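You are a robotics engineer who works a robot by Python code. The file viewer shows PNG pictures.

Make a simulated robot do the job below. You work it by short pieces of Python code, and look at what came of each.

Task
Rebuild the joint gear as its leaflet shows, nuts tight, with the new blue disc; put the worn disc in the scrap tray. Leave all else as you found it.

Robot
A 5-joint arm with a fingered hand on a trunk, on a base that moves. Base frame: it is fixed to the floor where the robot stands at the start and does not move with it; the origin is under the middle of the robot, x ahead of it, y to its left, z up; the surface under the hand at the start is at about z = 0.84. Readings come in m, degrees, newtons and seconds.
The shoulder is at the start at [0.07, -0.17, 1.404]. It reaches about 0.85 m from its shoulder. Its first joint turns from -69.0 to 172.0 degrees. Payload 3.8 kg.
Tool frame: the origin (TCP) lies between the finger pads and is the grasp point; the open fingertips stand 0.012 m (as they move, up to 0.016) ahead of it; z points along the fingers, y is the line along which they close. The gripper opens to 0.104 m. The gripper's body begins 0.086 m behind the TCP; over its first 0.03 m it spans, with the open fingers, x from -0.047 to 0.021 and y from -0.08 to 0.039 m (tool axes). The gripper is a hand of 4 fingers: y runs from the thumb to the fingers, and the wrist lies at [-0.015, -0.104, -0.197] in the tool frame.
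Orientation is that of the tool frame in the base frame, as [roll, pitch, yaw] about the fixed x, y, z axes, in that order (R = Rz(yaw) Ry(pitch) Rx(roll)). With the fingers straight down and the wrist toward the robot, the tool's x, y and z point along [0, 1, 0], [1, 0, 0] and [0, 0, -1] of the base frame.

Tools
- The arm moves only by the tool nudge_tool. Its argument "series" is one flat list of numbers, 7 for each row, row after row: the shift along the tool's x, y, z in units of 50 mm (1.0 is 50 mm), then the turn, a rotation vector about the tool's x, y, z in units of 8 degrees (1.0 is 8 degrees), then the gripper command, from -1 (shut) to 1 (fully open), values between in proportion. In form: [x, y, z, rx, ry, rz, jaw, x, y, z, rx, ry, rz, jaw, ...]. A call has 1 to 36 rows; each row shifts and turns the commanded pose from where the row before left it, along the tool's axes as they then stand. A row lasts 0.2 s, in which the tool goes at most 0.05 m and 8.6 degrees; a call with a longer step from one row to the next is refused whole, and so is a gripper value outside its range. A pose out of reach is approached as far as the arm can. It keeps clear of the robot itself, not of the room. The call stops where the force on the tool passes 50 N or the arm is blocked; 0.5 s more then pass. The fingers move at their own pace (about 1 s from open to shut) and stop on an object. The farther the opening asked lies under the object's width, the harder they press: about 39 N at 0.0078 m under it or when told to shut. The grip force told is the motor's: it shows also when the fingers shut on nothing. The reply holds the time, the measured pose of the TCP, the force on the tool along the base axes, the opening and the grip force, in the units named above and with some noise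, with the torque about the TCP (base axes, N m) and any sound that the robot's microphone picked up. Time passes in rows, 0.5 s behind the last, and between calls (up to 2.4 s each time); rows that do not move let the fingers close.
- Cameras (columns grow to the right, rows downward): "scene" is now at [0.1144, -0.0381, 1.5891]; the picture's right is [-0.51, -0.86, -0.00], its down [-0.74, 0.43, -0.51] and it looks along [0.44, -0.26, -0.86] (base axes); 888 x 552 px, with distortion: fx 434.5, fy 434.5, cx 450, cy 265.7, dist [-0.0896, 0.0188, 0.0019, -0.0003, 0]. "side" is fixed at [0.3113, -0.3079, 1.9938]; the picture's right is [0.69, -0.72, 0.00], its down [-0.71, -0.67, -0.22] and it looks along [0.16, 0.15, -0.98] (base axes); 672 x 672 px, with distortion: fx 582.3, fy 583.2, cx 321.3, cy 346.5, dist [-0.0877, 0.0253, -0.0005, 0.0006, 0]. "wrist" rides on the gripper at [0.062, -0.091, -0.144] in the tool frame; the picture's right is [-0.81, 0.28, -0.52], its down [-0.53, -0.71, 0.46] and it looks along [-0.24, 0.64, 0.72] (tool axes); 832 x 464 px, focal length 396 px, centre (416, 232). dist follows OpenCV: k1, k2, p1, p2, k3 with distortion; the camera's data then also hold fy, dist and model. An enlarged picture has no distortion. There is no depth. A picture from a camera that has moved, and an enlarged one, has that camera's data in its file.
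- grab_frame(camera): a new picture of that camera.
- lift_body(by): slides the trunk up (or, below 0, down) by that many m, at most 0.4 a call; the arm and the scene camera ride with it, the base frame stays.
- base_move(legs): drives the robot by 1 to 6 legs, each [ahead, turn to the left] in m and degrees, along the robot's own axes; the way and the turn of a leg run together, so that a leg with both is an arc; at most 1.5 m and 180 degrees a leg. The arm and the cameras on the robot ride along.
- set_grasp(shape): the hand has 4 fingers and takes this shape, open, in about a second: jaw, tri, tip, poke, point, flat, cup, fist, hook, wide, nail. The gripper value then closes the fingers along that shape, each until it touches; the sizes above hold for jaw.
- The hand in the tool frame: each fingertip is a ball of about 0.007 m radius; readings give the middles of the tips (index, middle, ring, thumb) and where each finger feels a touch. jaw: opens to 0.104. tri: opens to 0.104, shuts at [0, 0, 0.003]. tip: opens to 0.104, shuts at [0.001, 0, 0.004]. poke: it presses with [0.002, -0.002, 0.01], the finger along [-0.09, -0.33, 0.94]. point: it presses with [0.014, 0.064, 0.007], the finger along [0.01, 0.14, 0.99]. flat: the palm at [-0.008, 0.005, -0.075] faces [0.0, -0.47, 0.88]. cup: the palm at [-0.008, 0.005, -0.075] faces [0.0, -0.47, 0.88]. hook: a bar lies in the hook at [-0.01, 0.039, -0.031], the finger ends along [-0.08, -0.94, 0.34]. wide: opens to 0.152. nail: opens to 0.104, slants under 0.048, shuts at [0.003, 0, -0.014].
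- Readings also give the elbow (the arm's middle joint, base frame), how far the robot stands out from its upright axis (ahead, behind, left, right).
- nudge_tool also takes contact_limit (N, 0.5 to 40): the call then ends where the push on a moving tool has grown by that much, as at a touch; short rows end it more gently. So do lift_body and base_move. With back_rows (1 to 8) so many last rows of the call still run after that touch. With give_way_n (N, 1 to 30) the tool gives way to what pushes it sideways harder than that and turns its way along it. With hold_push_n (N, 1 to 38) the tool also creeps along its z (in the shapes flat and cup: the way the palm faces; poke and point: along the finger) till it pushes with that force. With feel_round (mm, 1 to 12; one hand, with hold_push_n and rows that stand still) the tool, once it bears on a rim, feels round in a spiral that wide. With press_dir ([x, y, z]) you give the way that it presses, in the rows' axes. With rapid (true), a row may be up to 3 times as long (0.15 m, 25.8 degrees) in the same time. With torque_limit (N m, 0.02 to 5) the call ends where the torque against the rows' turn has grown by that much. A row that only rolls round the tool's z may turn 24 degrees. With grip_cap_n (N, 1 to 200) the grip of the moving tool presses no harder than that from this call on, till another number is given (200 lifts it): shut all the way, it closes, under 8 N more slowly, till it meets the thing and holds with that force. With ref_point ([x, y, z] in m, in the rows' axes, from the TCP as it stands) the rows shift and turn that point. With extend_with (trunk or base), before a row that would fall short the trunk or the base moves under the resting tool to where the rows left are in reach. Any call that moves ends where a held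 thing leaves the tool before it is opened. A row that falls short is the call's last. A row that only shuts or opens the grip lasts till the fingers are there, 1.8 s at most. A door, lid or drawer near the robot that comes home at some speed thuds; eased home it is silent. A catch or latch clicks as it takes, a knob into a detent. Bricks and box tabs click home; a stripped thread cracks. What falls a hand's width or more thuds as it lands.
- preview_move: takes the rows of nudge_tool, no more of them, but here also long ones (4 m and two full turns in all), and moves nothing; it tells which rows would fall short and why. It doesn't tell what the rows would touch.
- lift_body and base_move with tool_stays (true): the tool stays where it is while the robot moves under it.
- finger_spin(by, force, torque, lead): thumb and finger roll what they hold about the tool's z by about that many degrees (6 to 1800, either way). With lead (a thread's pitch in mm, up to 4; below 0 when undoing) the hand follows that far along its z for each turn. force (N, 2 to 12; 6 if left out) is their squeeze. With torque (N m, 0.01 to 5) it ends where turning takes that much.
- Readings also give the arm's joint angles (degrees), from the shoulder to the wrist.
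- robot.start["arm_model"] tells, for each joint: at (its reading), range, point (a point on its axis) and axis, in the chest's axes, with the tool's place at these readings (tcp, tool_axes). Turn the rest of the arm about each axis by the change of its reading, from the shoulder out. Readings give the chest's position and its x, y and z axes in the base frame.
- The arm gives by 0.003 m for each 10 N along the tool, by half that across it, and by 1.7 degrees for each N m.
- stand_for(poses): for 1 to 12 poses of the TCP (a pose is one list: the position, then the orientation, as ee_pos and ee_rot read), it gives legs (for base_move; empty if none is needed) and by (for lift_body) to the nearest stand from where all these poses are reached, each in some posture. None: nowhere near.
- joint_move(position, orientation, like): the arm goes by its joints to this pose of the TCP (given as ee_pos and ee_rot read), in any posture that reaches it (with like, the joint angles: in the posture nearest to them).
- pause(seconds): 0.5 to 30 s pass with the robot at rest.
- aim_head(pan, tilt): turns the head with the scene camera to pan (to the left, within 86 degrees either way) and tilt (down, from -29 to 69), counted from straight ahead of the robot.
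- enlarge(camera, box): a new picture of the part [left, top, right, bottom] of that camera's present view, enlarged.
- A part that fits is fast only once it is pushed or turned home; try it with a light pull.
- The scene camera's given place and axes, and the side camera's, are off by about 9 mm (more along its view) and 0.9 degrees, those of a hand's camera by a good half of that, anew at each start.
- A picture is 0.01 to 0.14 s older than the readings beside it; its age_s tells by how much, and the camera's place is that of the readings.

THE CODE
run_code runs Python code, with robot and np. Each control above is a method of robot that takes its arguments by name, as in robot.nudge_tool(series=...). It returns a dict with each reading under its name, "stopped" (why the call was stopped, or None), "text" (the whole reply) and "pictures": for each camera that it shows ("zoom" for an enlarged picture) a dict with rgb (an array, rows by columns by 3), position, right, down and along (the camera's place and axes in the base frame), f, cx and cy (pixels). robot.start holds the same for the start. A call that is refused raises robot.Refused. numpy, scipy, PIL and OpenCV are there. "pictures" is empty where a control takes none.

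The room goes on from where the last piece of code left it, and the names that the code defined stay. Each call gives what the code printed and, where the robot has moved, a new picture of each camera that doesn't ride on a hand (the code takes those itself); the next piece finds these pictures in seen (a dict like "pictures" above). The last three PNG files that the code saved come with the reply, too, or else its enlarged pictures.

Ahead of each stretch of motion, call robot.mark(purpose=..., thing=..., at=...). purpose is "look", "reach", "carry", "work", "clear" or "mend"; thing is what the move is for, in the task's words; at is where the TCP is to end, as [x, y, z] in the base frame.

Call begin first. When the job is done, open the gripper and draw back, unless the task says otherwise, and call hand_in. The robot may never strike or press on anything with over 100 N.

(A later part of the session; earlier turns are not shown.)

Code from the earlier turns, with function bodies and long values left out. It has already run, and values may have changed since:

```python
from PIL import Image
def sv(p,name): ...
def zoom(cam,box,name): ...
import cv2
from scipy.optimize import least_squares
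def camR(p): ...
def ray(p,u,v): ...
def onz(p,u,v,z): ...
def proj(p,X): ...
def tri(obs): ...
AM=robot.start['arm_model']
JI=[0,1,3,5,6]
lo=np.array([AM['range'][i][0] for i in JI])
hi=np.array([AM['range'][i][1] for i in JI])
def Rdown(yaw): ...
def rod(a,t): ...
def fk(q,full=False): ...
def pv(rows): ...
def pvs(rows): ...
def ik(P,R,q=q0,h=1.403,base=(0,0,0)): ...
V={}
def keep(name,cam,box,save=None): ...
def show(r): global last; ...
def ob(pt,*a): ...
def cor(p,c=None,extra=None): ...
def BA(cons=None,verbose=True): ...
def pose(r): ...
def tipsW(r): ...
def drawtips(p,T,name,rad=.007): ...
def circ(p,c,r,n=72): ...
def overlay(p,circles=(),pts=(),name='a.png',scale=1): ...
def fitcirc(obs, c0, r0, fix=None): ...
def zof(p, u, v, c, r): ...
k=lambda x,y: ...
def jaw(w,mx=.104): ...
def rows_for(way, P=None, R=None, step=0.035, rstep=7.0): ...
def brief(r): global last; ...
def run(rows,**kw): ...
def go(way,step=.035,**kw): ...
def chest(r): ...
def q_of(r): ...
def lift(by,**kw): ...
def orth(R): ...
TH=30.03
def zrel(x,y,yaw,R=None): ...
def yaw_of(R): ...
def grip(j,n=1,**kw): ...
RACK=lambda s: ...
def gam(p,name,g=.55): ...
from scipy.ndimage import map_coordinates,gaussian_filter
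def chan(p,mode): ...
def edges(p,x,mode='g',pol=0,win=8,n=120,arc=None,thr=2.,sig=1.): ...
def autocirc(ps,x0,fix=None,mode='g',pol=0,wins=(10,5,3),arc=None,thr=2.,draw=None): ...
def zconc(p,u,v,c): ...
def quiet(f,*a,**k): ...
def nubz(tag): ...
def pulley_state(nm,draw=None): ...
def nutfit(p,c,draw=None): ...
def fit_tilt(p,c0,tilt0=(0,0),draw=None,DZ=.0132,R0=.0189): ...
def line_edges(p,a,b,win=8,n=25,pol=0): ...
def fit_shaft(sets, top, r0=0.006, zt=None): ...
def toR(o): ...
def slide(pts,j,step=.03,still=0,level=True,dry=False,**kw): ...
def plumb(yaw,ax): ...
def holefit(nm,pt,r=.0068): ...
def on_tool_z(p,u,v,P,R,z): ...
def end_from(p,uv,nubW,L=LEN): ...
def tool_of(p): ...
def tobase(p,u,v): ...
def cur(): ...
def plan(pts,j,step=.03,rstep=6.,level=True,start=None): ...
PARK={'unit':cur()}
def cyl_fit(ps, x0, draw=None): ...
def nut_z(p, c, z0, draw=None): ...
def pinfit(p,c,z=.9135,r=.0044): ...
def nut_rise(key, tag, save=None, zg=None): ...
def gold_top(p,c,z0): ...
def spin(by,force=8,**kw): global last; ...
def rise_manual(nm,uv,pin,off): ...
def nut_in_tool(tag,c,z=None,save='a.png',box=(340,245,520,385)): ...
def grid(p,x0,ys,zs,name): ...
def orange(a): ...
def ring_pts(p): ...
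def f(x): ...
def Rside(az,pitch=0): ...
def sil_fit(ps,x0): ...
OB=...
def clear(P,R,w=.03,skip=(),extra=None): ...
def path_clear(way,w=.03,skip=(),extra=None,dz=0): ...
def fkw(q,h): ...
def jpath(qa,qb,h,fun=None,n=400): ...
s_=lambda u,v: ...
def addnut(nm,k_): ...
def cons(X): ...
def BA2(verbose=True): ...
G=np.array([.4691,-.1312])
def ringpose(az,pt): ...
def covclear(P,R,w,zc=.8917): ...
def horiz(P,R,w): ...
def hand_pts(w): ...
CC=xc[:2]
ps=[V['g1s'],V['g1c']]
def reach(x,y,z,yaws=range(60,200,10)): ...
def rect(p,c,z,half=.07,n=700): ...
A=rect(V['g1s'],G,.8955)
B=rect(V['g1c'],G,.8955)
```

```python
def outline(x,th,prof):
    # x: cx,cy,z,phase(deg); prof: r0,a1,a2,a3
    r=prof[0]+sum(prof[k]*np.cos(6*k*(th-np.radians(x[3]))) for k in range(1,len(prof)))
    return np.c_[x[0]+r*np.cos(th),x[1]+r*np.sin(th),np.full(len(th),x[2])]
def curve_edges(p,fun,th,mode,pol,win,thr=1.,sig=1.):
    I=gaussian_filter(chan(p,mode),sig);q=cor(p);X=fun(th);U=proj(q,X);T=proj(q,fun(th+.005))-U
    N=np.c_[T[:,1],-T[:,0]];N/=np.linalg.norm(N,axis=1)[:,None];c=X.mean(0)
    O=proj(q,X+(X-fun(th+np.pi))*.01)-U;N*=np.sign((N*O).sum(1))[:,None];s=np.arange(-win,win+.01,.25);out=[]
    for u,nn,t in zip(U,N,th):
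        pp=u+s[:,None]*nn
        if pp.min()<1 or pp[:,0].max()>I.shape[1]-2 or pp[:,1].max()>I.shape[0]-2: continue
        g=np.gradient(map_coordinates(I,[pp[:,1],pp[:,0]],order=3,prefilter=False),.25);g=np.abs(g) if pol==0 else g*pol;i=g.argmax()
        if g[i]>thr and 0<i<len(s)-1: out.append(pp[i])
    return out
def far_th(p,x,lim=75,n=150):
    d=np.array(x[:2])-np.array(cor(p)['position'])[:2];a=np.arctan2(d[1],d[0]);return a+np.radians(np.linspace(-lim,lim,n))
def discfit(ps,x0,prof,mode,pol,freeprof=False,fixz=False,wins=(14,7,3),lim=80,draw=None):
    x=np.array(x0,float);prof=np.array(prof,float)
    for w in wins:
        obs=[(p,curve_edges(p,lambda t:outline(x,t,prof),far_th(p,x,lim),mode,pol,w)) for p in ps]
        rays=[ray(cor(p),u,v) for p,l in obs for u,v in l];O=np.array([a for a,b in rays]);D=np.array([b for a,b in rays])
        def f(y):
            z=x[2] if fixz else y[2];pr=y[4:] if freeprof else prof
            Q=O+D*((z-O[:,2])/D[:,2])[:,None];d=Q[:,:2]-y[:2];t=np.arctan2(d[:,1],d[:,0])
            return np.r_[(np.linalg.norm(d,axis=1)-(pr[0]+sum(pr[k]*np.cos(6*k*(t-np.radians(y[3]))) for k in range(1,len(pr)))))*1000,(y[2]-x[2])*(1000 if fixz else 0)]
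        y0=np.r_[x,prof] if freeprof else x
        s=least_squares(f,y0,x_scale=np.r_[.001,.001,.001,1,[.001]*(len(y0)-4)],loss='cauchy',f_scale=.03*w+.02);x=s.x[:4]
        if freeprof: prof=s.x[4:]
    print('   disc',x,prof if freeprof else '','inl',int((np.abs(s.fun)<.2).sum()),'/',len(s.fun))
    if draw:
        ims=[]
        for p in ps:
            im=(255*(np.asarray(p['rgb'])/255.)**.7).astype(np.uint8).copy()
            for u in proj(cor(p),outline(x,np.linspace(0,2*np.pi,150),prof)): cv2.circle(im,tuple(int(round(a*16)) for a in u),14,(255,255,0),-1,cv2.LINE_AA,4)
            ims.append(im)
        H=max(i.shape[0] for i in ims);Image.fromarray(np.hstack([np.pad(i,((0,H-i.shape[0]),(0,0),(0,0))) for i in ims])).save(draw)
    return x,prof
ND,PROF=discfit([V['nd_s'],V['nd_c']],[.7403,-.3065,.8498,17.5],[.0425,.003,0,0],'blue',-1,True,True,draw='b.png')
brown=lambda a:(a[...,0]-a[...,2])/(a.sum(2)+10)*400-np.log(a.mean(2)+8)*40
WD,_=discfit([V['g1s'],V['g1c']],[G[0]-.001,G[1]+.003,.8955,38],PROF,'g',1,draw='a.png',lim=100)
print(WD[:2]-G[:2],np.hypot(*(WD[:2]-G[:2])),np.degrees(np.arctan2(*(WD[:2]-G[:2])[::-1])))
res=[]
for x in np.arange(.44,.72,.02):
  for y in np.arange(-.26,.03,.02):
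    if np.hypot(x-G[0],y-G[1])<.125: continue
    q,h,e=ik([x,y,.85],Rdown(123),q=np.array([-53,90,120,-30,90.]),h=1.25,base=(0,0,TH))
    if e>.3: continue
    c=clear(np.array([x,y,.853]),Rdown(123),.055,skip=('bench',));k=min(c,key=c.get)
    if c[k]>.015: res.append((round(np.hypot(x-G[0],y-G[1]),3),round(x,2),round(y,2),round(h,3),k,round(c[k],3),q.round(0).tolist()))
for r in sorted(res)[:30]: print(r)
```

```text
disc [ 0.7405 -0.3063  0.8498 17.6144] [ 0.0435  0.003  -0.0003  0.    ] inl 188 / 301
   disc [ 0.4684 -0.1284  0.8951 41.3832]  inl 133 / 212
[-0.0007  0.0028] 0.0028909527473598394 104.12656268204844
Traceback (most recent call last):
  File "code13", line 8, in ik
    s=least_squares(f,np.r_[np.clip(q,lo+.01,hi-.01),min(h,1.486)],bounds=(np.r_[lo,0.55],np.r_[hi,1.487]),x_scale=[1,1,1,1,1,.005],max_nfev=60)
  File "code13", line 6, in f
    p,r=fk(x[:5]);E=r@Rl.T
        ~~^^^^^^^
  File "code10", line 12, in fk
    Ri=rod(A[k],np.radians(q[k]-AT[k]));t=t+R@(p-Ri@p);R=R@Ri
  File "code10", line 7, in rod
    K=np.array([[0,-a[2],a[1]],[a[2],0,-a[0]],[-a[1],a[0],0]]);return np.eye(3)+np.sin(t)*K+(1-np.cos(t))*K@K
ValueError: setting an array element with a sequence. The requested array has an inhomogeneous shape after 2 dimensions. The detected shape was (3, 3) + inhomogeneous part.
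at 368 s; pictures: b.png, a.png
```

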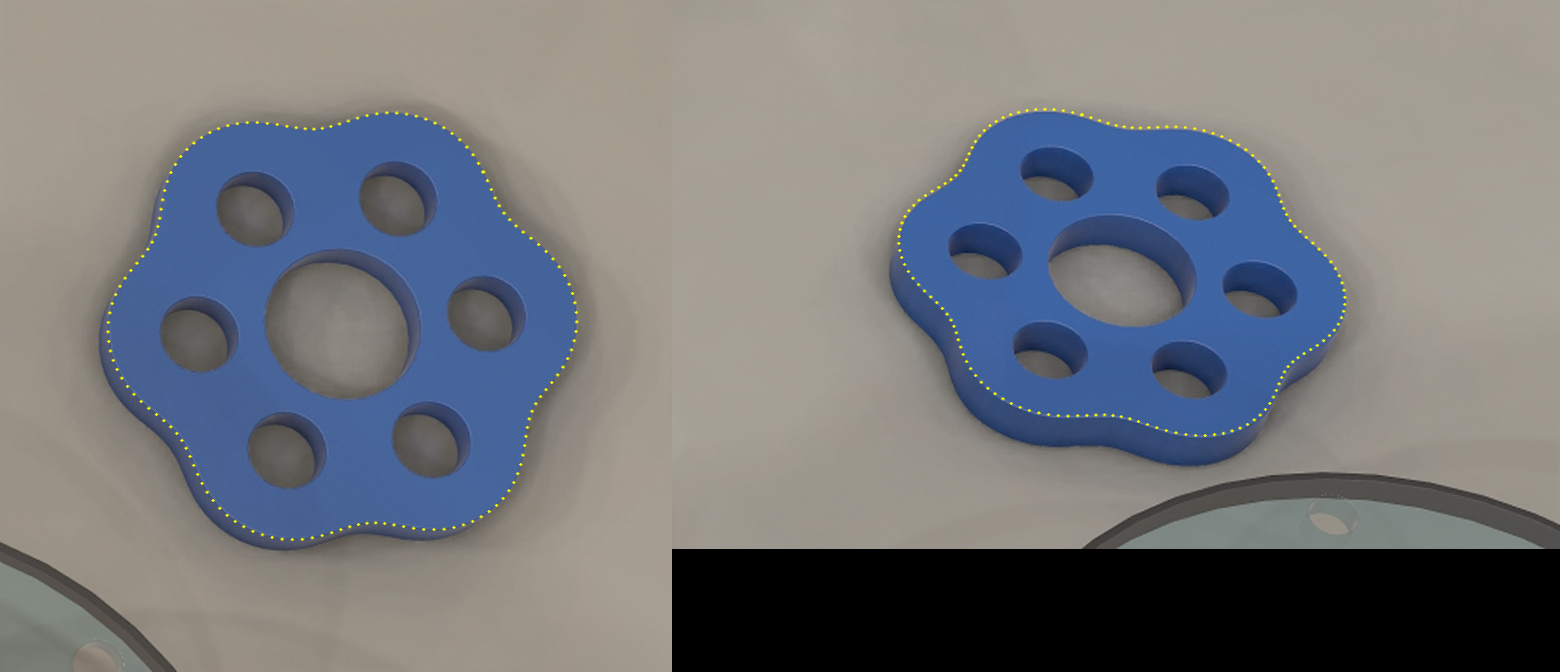

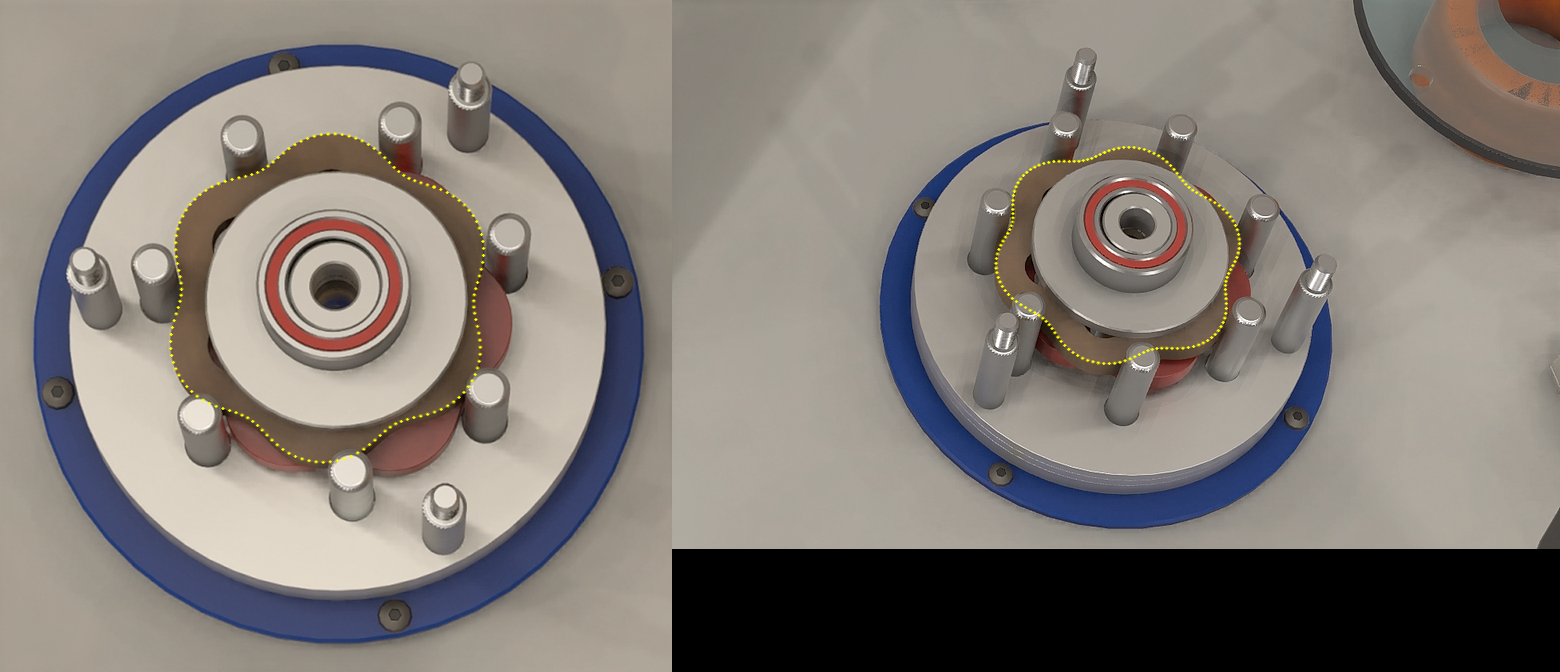

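```python
A=[np.array(AM['axis'][i])/np.linalg.norm(AM['axis'][i]) for i in JI]
print(fkw(q_of(last),last['chest position'][2])[0],last['ee_pos'])
import types,dis
gl=set()
def names(co):
    for ins in dis.get_instructions(co):
        if ins.opname=='LOAD_GLOBAL': gl.add(ins.argval)
    for c in co.co_consts:
        if isinstance(c,types.CodeType): names(c)
for k_,v_ in list(globals().items()):
    if isinstance(v_,types.FunctionType) and v_.__code__.co_filename.startswith('code'): names(v_.__code__)
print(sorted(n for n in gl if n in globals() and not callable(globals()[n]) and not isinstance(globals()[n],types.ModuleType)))
def search():
  res=[]
  for x in np.arange(.44,.72,.02):
    for y in np.arange(-.26,.03,.02):
      if np.hypot(x-G[0],y-G[1])<.125: continue
      q,h,e=ik([x,y,.85],Rdown(123),q=np.array([-53,90,120,-30,90.]),h=1.25,base=(0,0,TH))
      if e>.3: continue
      c=clear(np.array([x,y,.853]),Rdown(123),.055,skip=('bench',));k=min(c,key=c.get)
      if c[k]>.015: res.append((round(float(np.hypot(x-G[0],y-G[1])),3),round(float(x),2),round(float(y),2),round(h,3),k,round(c[k],3),q.round(0).tolist()))
  for r in sorted(res)[:30]: print(r)
search()
```

```text
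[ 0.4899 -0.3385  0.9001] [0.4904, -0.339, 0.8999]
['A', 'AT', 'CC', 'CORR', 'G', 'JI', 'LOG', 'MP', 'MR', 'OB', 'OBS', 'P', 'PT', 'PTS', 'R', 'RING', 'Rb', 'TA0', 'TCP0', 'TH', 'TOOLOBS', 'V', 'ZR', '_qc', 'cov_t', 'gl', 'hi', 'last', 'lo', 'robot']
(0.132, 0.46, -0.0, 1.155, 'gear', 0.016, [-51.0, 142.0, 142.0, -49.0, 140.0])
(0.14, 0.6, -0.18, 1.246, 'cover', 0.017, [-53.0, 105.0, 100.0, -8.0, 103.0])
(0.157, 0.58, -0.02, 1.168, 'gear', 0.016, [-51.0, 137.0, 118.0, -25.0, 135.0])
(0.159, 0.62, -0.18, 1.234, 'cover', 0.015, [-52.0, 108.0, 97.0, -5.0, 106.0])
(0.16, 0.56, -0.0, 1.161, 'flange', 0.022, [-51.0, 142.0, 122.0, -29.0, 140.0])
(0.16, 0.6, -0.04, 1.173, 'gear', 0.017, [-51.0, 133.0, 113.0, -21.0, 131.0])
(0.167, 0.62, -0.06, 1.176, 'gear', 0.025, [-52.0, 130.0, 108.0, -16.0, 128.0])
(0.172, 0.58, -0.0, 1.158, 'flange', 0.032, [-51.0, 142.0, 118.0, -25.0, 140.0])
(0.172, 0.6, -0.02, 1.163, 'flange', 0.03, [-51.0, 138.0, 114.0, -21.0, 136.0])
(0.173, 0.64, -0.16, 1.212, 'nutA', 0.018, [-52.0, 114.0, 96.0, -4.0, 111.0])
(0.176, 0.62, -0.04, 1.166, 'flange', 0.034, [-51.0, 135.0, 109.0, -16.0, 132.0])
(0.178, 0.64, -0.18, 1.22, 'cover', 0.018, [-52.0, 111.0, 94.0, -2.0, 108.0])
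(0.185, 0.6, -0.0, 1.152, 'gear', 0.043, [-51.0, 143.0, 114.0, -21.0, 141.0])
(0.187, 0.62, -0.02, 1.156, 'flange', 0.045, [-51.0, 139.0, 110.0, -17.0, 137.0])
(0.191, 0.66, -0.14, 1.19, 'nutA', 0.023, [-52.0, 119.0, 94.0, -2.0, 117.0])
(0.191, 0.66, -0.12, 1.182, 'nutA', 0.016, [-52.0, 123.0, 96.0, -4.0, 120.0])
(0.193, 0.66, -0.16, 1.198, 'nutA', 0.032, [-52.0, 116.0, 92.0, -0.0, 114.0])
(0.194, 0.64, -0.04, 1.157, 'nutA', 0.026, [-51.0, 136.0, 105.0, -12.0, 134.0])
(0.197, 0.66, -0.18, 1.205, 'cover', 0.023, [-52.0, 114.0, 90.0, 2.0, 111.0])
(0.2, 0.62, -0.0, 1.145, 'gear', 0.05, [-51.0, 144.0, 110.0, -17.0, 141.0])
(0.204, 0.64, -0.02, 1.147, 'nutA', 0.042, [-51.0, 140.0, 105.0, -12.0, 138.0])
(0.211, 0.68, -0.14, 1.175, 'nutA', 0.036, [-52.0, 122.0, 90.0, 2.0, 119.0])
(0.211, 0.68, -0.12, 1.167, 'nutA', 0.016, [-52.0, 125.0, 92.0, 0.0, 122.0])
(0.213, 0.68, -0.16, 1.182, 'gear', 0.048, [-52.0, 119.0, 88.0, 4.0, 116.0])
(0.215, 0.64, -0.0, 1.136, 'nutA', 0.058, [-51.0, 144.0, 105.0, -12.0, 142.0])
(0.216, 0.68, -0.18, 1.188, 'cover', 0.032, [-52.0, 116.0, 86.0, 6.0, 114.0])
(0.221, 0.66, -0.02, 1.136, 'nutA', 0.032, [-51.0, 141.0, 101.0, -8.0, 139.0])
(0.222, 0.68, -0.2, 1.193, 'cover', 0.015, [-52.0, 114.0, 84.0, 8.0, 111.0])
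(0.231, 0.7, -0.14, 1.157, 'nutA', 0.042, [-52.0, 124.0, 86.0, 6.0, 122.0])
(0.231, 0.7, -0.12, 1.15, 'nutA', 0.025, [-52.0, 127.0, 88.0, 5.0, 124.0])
at 368 s; pictures: none, as the robot has not moved
```

```python
def swing():
    qa=q_of(last); qb,hb,e=ik([G[0],G[1],.915],Rdown(122),q=np.array([-53,90,120,-30,90.]),h=1.3,base=(0,0,TH)); print(qa,qb,hb,e)
    for h in (1.44,1.46,1.48):
        W=jpath(qa,qb,h); print(h,len(W),path_clear(W,.05))
    print(np.array([w[0] for w in W]).round(3).tolist())
    return qa,qb
qa,qb=swing()
```

```text
[ -65.    77.3   87.1    6.9 -111. ] [-53.0137  90.0459 125.8161 -34.6181  88.4783] 1.3331379659460418 1.009857794199447e-11
1.44 25 {'gear': 0.017, 'ring': 0.033, 'unit': 0.026, 'nutC': 0.032, 'cover': 0.011}
1.46 25 {'gear': 0.035, 'unit': 0.034, 'cover': 0.03}
1.48 25 {}
[[0.49, -0.338, 0.98], [0.496, -0.333, 0.982], [0.501, -0.327, 0.984], [0.505, -0.322, 0.985], [0.509, -0.317, 0.987], [0.511, -0.311, 0.989], [0.513, -0.306, 0.99], [0.514, -0.3, 0.992], [0.514, -0.293, 0.994], [0.513, -0.286, 0.996], [0.511, -0.279, 0.998], [0.509, -0.271, 1.0], [0.507, -0.263, 1.003], [0.504, -0.254, 1.005], [0.501, -0.245, 1.008], [0.498, -0.235, 1.012], [0.494, -0.224, 1.016], [0.491, -0.214, 1.02], [0.487, -0.202, 1.024], [0.483, -0.191, 1.029], [0.48, -0.179, 1.035], [0.477, -0.167, 1.041], [0.474, -0.155, 1.047], [0.471, -0.143, 1.055], [0.469, -0.131, 1.062]]
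at 368 s; pictures: none, as the robot has not moved
```

```python
robot.mark(purpose='reach',thing='top bearing',at=[float(G[0]),float(G[1]),0.916])
lift(0.06)
def go():
    h=last['chest position'][2]; W=jpath(q_of(last),qb,h)
    P,R=cur()
    rows=rows_for([(w[0],w[1],jaw(.051),.049) for w in W[1:]],W[0][0],W[0][1],rstep=8.5); print(len(rows),pvs(rows))
    run(rows)
go()
P,R=pose(last)
lift(0.945-P[2])
pw=robot.grab_frame(camera='wrist')['pictures']['wrist'];sv(pw,'c.png')
keep('b1w','wrist',(250,150,650,430),'a.png')
```

```text
clock: 369.5 | ee_pos: [0.4905, -0.3391, 0.9583] | ee_rot: [-116.9, -0.1, -51.1] | wrist_force: [-0.5, -0.7, -0.7] | moment: [-0.04, -0.03, -0.04] | finger_gap: 0.0318 | grasp_force: 0.1 | fingertips: [[0.0096, 0.0222, 0.0036], [-0.009, 0.0221, 0.0036], [-0.025, -0.0072, -0.0546], [-0.0004, -0.0235, 0.0029]] | joint angles: [-65.0, 77.2, 0.0, 87.1, 0.0, 6.9, -110.9] | chest position: [0.0013, 0.0001, 1.4614]
24 None
clock: 374.9 | ee_pos: [0.4688, -0.1311, 1.0434] | ee_rot: [179.7, -0.1, 121.9] | wrist_force: [0.9, 0.0, -0.5] | moment: [-0.01, -0.01, -0.01] | finger_gap: 0.0503 | grasp_force: 0.0 | fingertips: [[0.0097, 0.0317, 0.0042], [-0.0091, 0.0321, 0.0042], [-0.025, -0.0072, -0.0546], [0.0003, -0.0328, 0.0028]] | joint angles: [-52.8, 89.6, 0.0, 125.9, 0.0, -34.7, 88.1] | joints allow a turn about the tool's z of: [0.0, 0.0] | chest position: [0.0011, 0.0001, 1.4616]
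clock: 376.6 | ee_pos: [0.4692, -0.1309, 0.9454] | ee_rot: [179.7, 0.0, 122.0] | wrist_force: [0.1, 0.3, -0.2] | moment: [0.02, 0.0, 0.0] | finger_gap: 0.0503 | grasp_force: 0.0 | fingertips: [[0.0097, 0.0317, 0.0042], [-0.0091, 0.0321, 0.0042], [-0.025, -0.0072, -0.0546], [0.0003, -0.0328, 0.0028]] | joint angles: [-52.7, 89.6, 0.0, 125.9, 0.0, -34.7, 88.0] | chest position: [-0.0002, -0.0008, 1.3638]
at 377 s; pictures: scene, side, c.png, a.png
```

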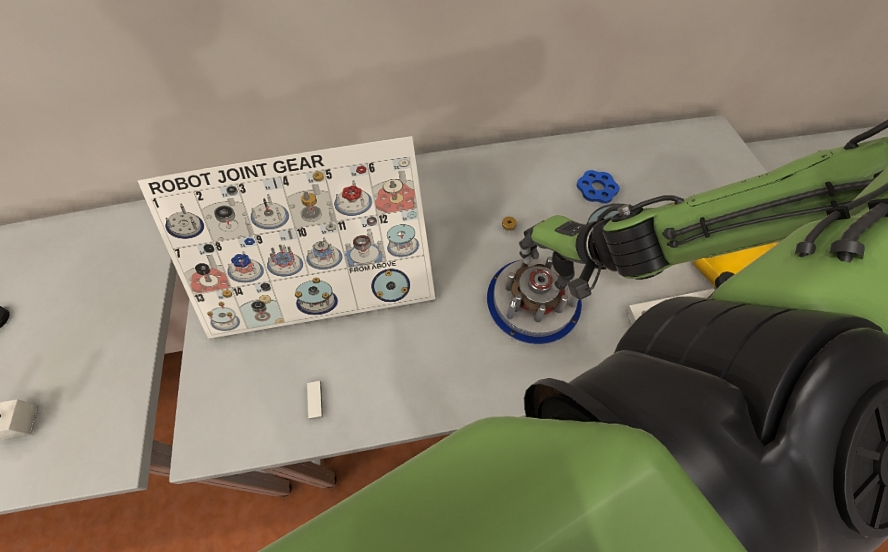

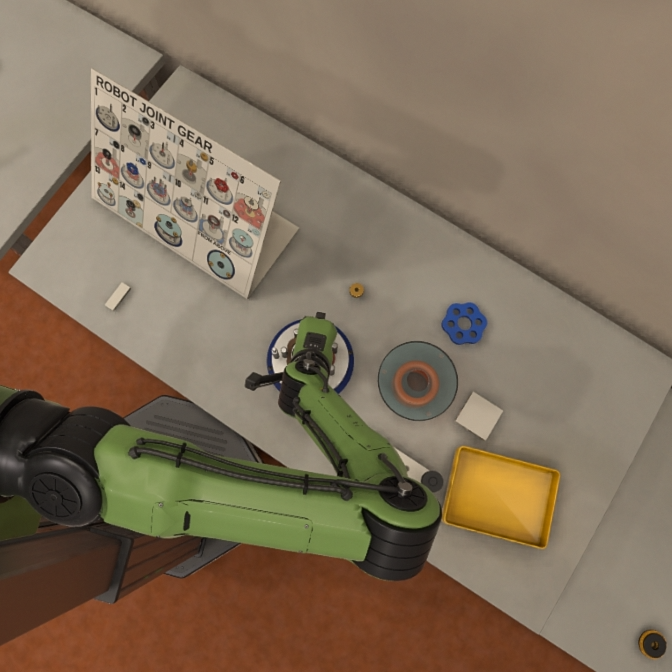

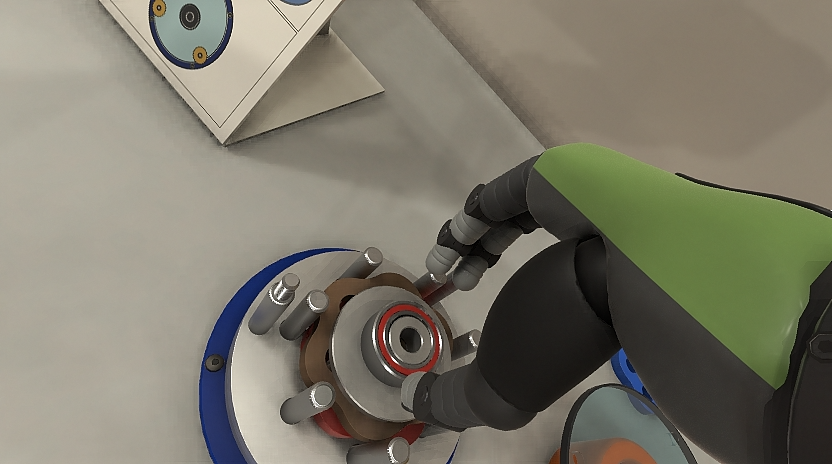

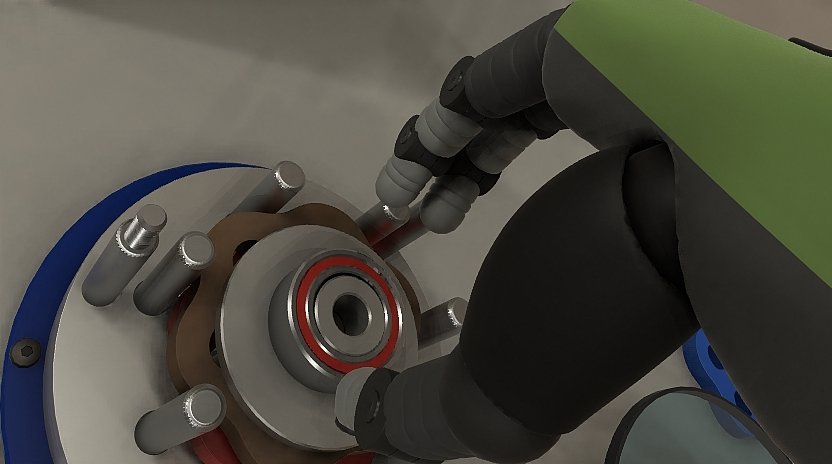

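```python
def intool(p,X):
    P,R=tool_of(p);return R.T@(np.array(X[:3])-P)
redm=lambda a:(a[...,0]-a[...,1])/(a.sum(2)+15)*300
s0=autocirc([V['g1s'],V['g1c']],[0.4688,-0.1309,0.9177,0.018],mode=redm,pol=-1,wins=(4,2.5,2))
keep('b1c','scene',(475,235,605,335))
s1=autocirc([V['b1w']],s0,fix={3:s0[3]},mode=redm,pol=-1,wins=(12,6,3),draw='a.png');print(intool(V['b1w'],s1),tool_of(V['b1w'])[0])
s2=autocirc([V['b1w']],s0,fix={2:s0[2]},mode=redm,pol=-1,wins=(12,6,3));print(intool(V['b1w'],s2))
s3=autocirc([V['b1c']],s0,fix={2:s0[2]},mode=redm,pol=-1,wins=(8,4,3))
s4=autocirc([V['b1w'],V['b1c']],s0,mode=redm,pol=-1,wins=(8,4,3));print(intool(V['b1w'],s4))
```

```text
circ [ 0.4686 -0.131   0.9171  0.0182] inliers 175 / 240
   circ [ 0.4688 -0.1315  0.9169  0.0182] inliers 101 / 111
[ 0.0008 -0.0005  0.0267] [ 0.4695 -0.1319  0.9437]
   circ [ 0.4687 -0.1315  0.9171  0.0182] inliers 100 / 111
[ 0.0008 -0.0006  0.0266]
   circ [ 0.4691 -0.1311  0.9171  0.0182] inliers 103 / 120
   circ [ 0.4701 -0.1316  0.915   0.0184] inliers 177 / 231
[-0.0001  0.0005  0.0287]
at 377 s; pictures: a.png
```

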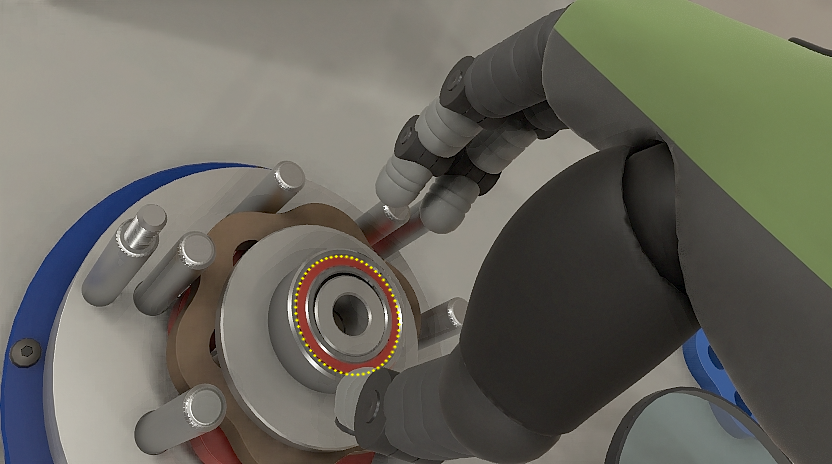

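```python
lift(-0.0282,contact_limit=4)
keep('b2w','wrist',(250,150,650,430))
s=autocirc([V['b2w']],s0,fix={3:s0[3]},mode=redm,pol=-1,wins=(12,6,3));print(intool(V['b2w'],s))
grip(-1,1,grip_cap_n=3)
keep('b3w','wrist',(250,150,650,430))
s=autocirc([V['b3w']],s0,fix={3:s0[3]},mode=redm,pol=-1,wins=(12,6,3),draw='a.png');print(intool(V['b3w'],s))
```

```text
clock: 378.8 | ee_pos: [0.4701, -0.1314, 0.9169] | ee_rot: [179.6, 0.0, 122.1] | wrist_force: [0.2, -0.1, 0.9] | moment: [0.01, 0.03, -0.03] | finger_gap: 0.0503 | grasp_force: 0.0 | fingertips: [[0.0097, 0.0317, 0.0042], [-0.0091, 0.0321, 0.0042], [-0.025, -0.0072, -0.0546], [0.0003, -0.0328, 0.0028]] | joint angles: [-52.7, 89.5, 0.0, 125.8, 0.0, -34.5, 87.8] | chest position: [0.0007, -0.0003, 1.3359]
   circ [ 0.4681 -0.1308  0.9171  0.0182] inliers 97 / 120
[ 0.0013  0.0003 -0.0016]
clock: 379.9 | ee_pos: [0.4701, -0.1314, 0.9169] | ee_rot: [179.8, -0.1, 122.0] | wrist_force: [1.3, -0.1, 0.0] | mean force: [-0.09, 0.22, -0.04] | moment: [-0.03, -0.01, 0.01] | finger_gap: 0.0389 | grasp_force: 3.3 | fingertips: [[0.0089, 0.0253, 0.0037], [-0.0091, 0.0238, 0.0047], [-0.025, -0.0072, -0.0546], [-0.0004, -0.0297, 0.003]] | touch: [-, [-0.0063, 0.017, 0.0035], -, [-0.0011, -0.0228, 0.0028]] | joint angles: [-52.7, 89.4, 0.0, 125.7, 0.0, -34.5, 87.8] | joints allow a turn about the tool's z of: [0.0, 0.0] | chest position: [0.0007, -0.0002, 1.336]
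   circ [ 0.4669 -0.1319  0.9172  0.0182] inliers 105 / 120
[ 0.0011 -0.0014 -0.0017]
at 380 s; pictures: scene, side, a.png
```

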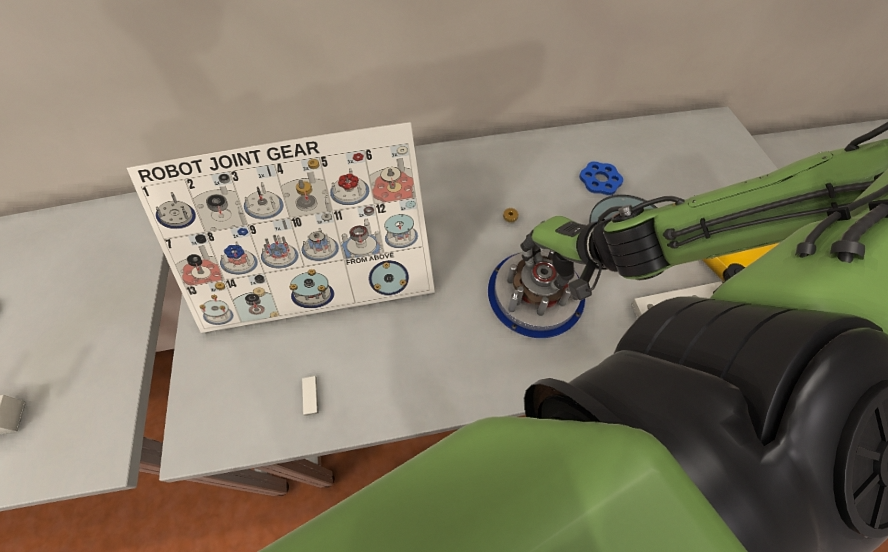

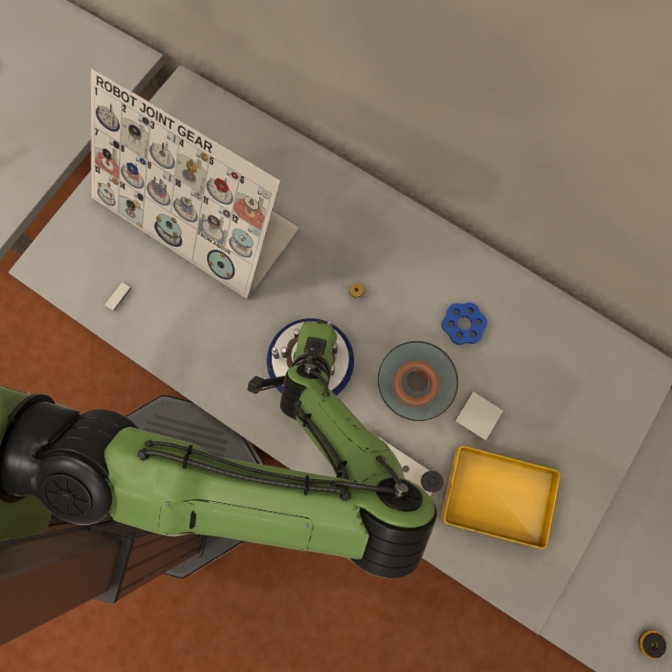

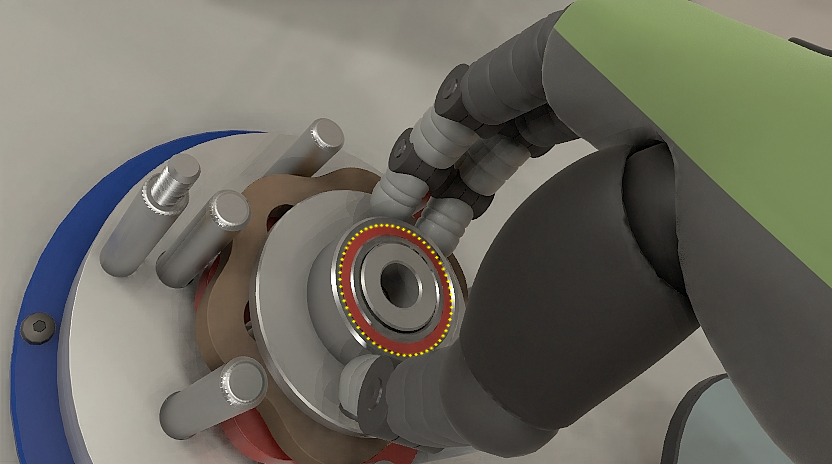

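```python
robot.mark(purpose='carry',thing='top bearing',at=[0.672,-0.165,0.853])
PARK['brg_seat']=(pose(last),q_of(last),last['chest position'][2])
lift(0.007,contact_limit=4)
keep('b4w','wrist',(250,150,650,430))
s=autocirc([V['b4w']],s0+[0,0,.007,0],fix={3:s0[3]},mode=redm,pol=-1,wins=(12,6,3),draw='a.png');print(intool(V['b4w'],s))
```

```text
clock: 381.3 | ee_pos: [0.4687, -0.1313, 0.9226] | ee_rot: [179.8, -0.1, 122.0] | wrist_force: [0.1, 0.0, 0.0] | moment: [-0.02, 0.02, 0.02] | finger_gap: 0.035 | grasp_force: 3.2 | fingertips: [[0.0082, 0.023, 0.0041], [-0.0089, 0.0213, 0.0044], [-0.0247, -0.0058, -0.0607], [-0.001, -0.0287, 0.0027]] | touch: [[0.0069, 0.0178, 0.0039], [-0.0054, 0.0181, 0.0052], -, [-0.0013, -0.0229, 0.0025]] | joint angles: [-52.8, 89.3, 0.0, 125.8, 0.0, -34.6, 87.7] | chest position: [0.0, -0.0004, 1.3403]
   circ [ 0.467  -0.1315  0.9247  0.0182] inliers 57 / 108
[ 0.002  -0.0024 -0.0026]
at 381 s; pictures: scene, side, a.png
```

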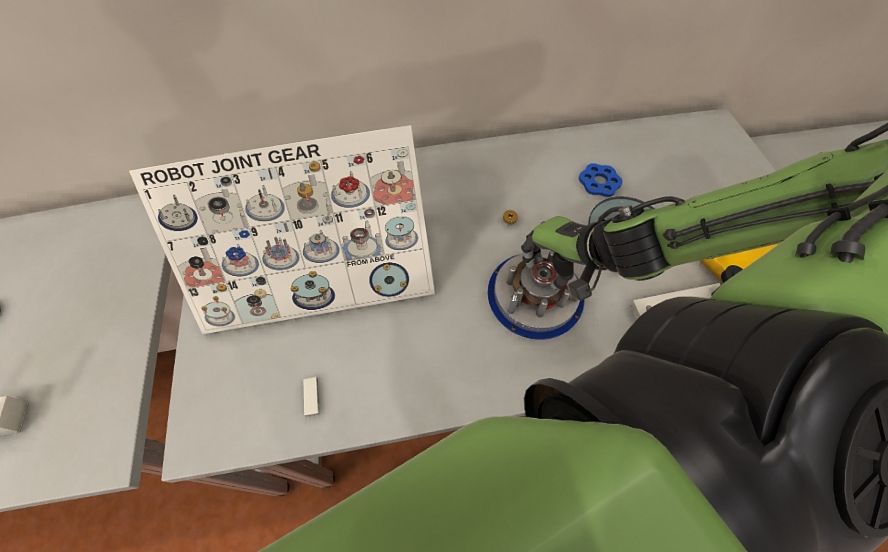

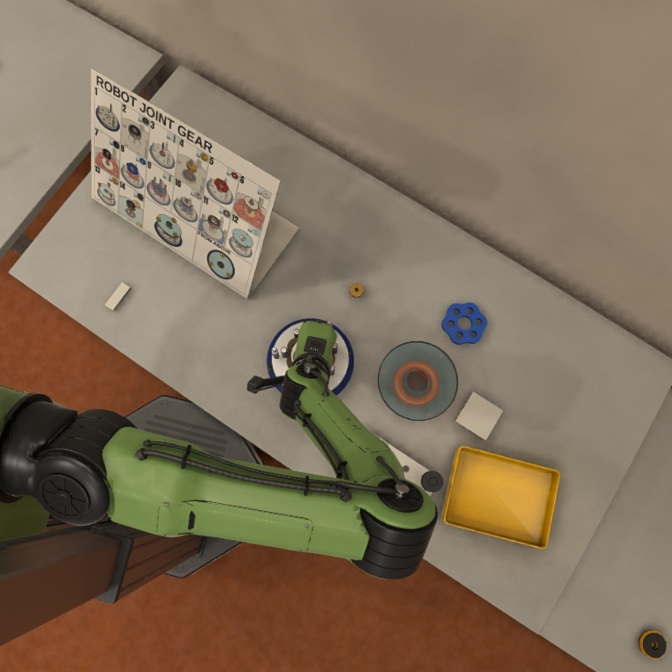

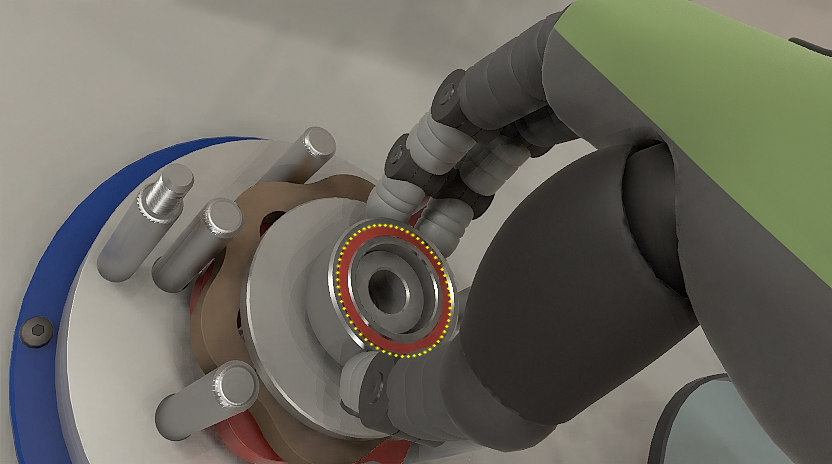

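```python
lift(0.008,contact_limit=4)
lift(0.016)
keep('b5w','wrist',(250,150,650,430),'a.png')
slide([(0.672,-0.165,122)],-1,step=.04)
P,R=pose(last)
keep('g2s','side',(262,312,358,408),'b.png')
keep('b6w','wrist',(250,150,650,430))
s=autocirc([V['b6w']],np.r_[P+R@[0.002,-0.0024,-0.0026],s0[3]],fix={3:s0[3]},mode=redm,pol=-1,wins=(12,6,3),draw='c.png');print(intool(V['b6w'],s))
```

```text
clock: 382.4 | ee_pos: [0.4691, -0.1328, 0.9306] | ee_rot: [179.8, -0.1, 122.0] | wrist_force: [0.2, -0.2, -1.1] | moment: [-0.03, 0.0, -0.02] | finger_gap: 0.0327 | grasp_force: 2.7 | fingertips: [[0.0082, 0.023, 0.0041], [-0.0089, 0.0213, 0.0044], [-0.0247, -0.0058, -0.0607], [0.0003, -0.0281, 0.0045]] | touch: [[0.0071, 0.0179, 0.0036], [-0.0048, 0.0173, 0.0038], -, [-0.0004, -0.0229, 0.0041]] | joint angles: [-52.7, 89.3, 0.0, 125.8, 0.0, -34.5, 87.7] | chest position: [0.0003, -0.0004, 1.3492]
clock: 383.4 | ee_pos: [0.4695, -0.1328, 0.9479] | ee_rot: [179.9, 0.0, 122.0] | wrist_force: [0.1, -0.8, -0.8] | moment: [0.01, -0.02, 0.05] | finger_gap: 0.0327 | grasp_force: 3.4 | fingertips: [[0.0082, 0.023, 0.0041], [-0.0089, 0.0213, 0.0044], [-0.0247, -0.0058, -0.0607], [0.0003, -0.0281, 0.0045]] | touch: [[0.0064, 0.0171, 0.0038], [-0.0052, 0.0181, 0.0034], -, [0.0003, -0.0234, 0.0047]] | joint angles: [-52.9, 90.0, 0.0, 125.9, 0.0, -34.7, 88.3] | chest position: [0.0007, -0.001, 1.3655]
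clock: 385.8 | ee_pos: [0.6727, -0.1641, 1.023] | ee_rot: [179.9, 0.0, 122.0] | wrist_force: [-0.4, 0.1, -0.9] | moment: [0.03, 0.01, -0.01] | finger_gap: 0.0327 | grasp_force: 2.8 | fingertips: [[0.0082, 0.023, 0.0041], [-0.0089, 0.0213, 0.0044], [-0.0247, -0.0058, -0.0607], [0.0003, -0.0281, 0.0045]] | touch: [[0.0068, 0.0182, 0.0045], [-0.0054, 0.0182, 0.0042], -, [0.0002, -0.0224, 0.0043]] | joint angles: [-52.2, 117.4, 0.0, 90.2, 0.0, 1.2, 115.8] | joints allow a turn about the tool's z of: [0.0, 0.0] | chest position: [0.0003, -0.0009, 1.3654]
   aim [ 0.672  -0.165   1.0222] miss mm [0.7 0.9 0.8] deg [ 0.05 -0.08  0.  ]
   circ [ 0.6705 -0.1632  1.0214  0.0182] inliers 91 / 101
[ 0.0015 -0.0013 -0.0006]
at 386 s; pictures: scene, side, a.png, b.png, c.png
```

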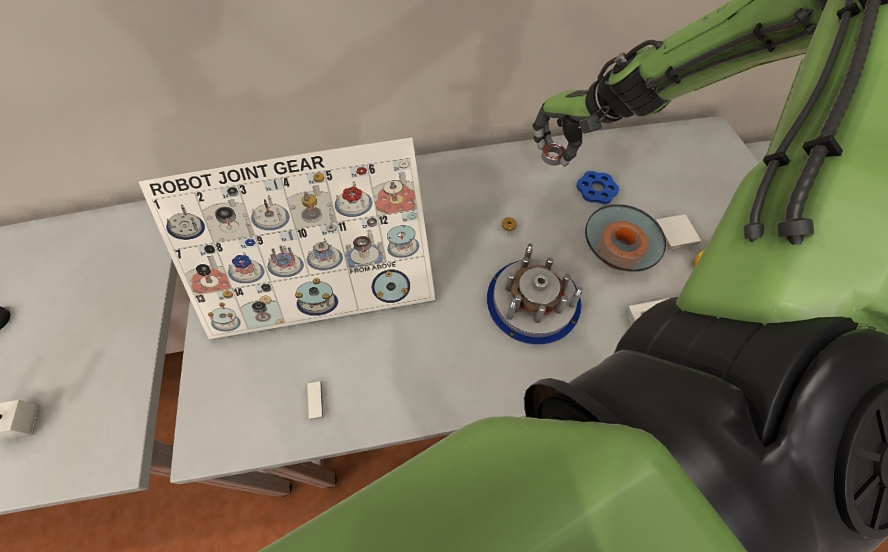

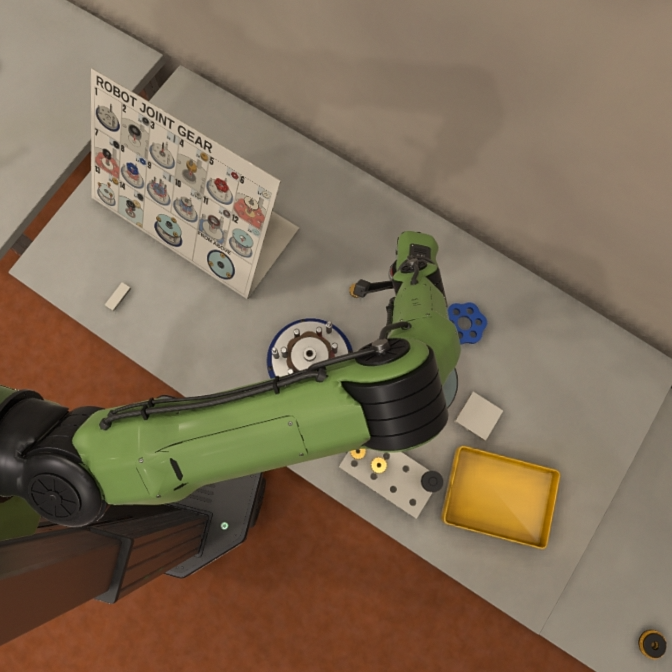

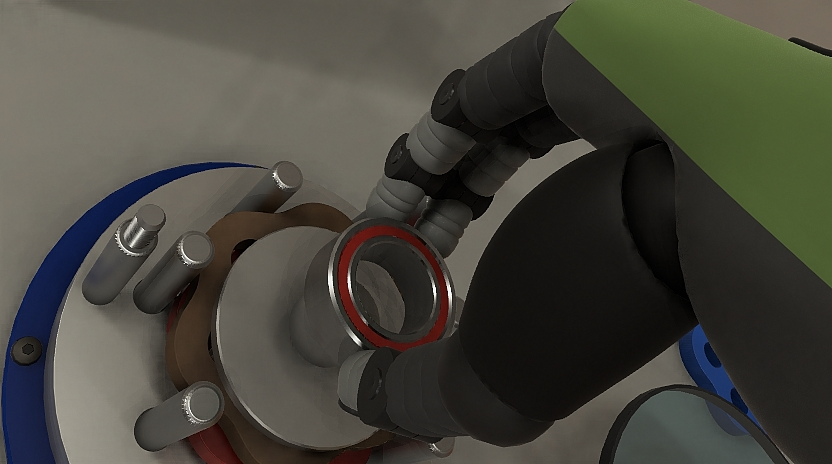

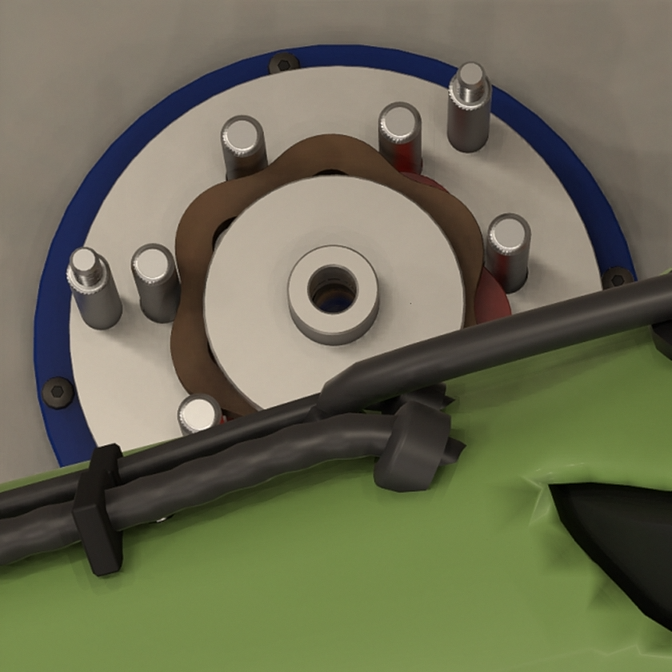

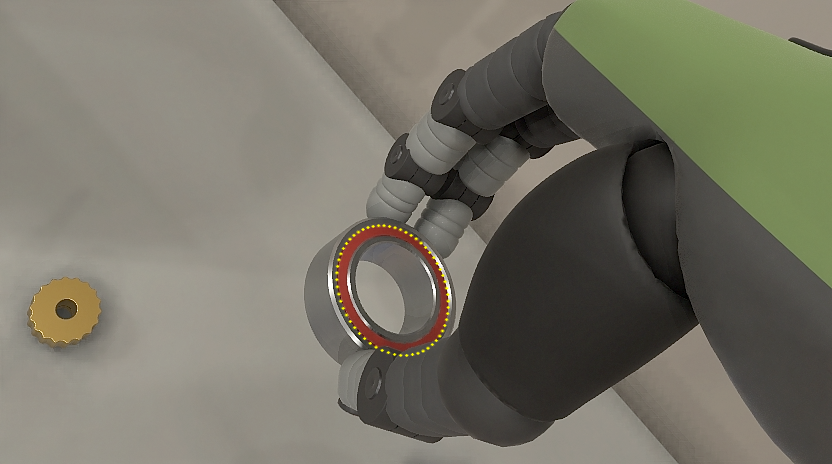

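```python
keep('g2c','scene',(465,243,610,348))
P,R=cur()
lift(0.862-P[2])
lift(-0.009,contact_limit=2)
PARK['brg']=pose(last)
keep('b7w','wrist',(250,150,650,430),'a.png')
```

```text
clock: 388.2 | ee_pos: [0.6721, -0.1637, 0.8662] | ee_rot: [179.8, 0.0, 122.0] | wrist_force: [-0.1, 0.4, -0.6] | moment: [0.03, -0.03, -0.04] | finger_gap: 0.0327 | grasp_force: 3.6 | fingertips: [[0.0082, 0.023, 0.0041], [-0.0089, 0.0213, 0.0044], [-0.0247, -0.0058, -0.0607], [0.0003, -0.0281, 0.0045]] | touch: [[0.0069, 0.0184, 0.0037], [-0.0049, 0.0184, 0.0041], -, [0.0006, -0.0234, 0.004]] | joint angles: [-52.2, 117.5, 0.0, 90.2, 0.0, 1.2, 115.9] | chest position: [-0.0002, 0.0002, 1.2052]
clock: 389.3 | ee_pos: [0.6712, -0.1639, 0.8568] | ee_rot: [-180.0, 0.1, 122.0] | wrist_force: [0.2, 0.3, -0.3] | moment: [0.0, -0.01, -0.02] | finger_gap: 0.0327 | grasp_force: 2.8 | fingertips: [[0.0082, 0.023, 0.0041], [-0.0089, 0.0213, 0.0044], [-0.0247, -0.0058, -0.0607], [0.0003, -0.0281, 0.0045]] | touch: [[0.0071, 0.0182, 0.0046], [-0.0048, 0.0181, 0.0034], -, [0.0005, -0.0229, 0.0041]] | joint angles: [-52.5, 117.6, 0.0, 90.3, 0.0, 0.9, 116.0] | chest position: [0.0015, -0.0004, 1.1992]
at 389 s; pictures: scene, side, a.png
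```

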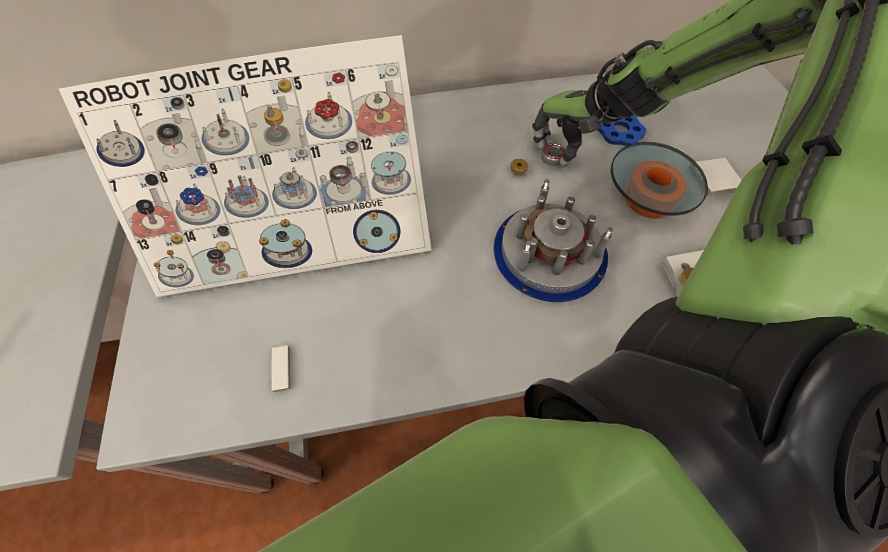

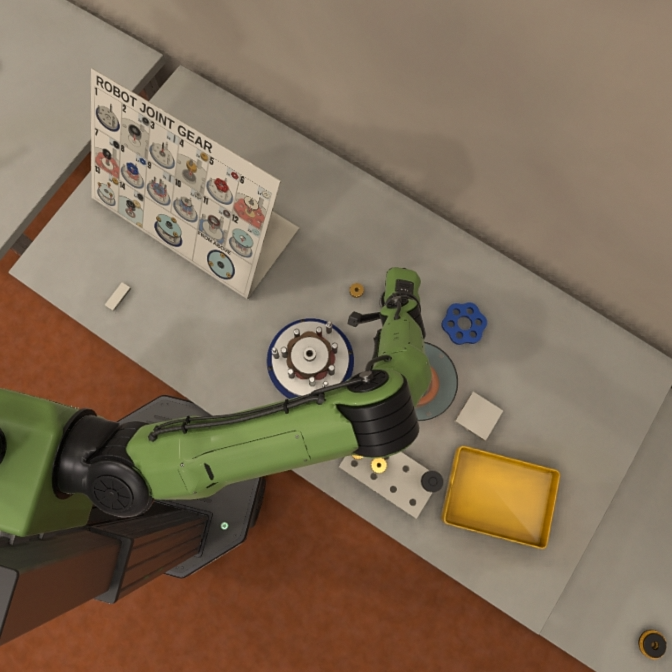

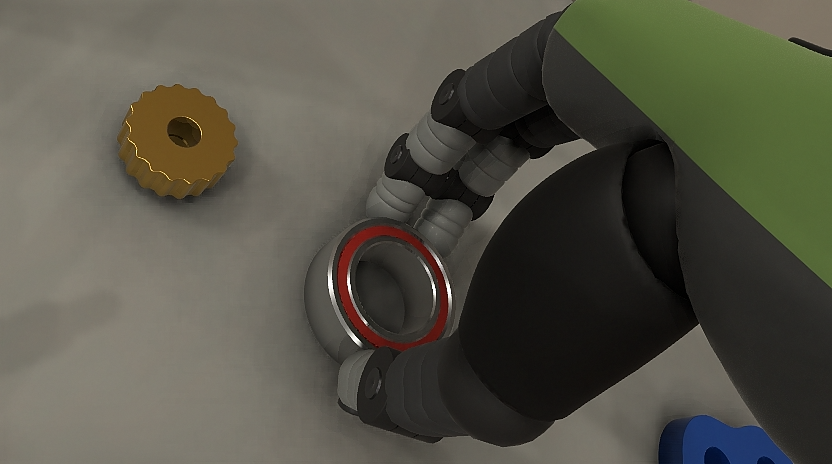

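```python
lift(-0.004,contact_limit=1.5)
print(np.array([cur()[0] for i in range(6)]).round(4))
PARK['brg']=pose(last)
keep('g3c','scene',(485,178,625,308),'a.png');gam(V['g3c'],'a.png',.7)
keep('g3s','side',(262,312,358,408),'b.png')
```

```text
clock: 390.2 | ee_pos: [0.672, -0.1643, 0.8554] | ee_rot: [179.9, 0.0, 122.0] | wrist_force: [0.1, -0.3, -1.1] | moment: [0.0, 0.02, -0.01] | finger_gap: 0.0327 | grasp_force: 2.5 | fingertips: [[0.0082, 0.023, 0.0041], [-0.0089, 0.0213, 0.0044], [-0.0247, -0.0058, -0.0607], [0.0003, -0.0281, 0.0045]] | touch: [[0.0067, 0.0181, 0.0042], [-0.0046, 0.0181, 0.004], -, [-0.0006, -0.0232, 0.003]] | joint angles: [-52.3, 117.4, 0.0, 90.3, 0.0, 1.1, 115.8] | chest position: [-0.0012, -0.0014, 1.1964] | stopped: the force on the tool changed by as much as was asked; the commanded pose is now the measured one
[[ 0.6712 -0.1656  0.8534]
 [ 0.6712 -0.1656  0.8534]
 [ 0.6712 -0.1656  0.8534]
 [ 0.6712 -0.1656  0.8534]
 [ 0.6712 -0.1656  0.8534]
 [ 0.6712 -0.1656  0.8534]]
at 390 s; pictures: scene, side, a.png, b.png
```

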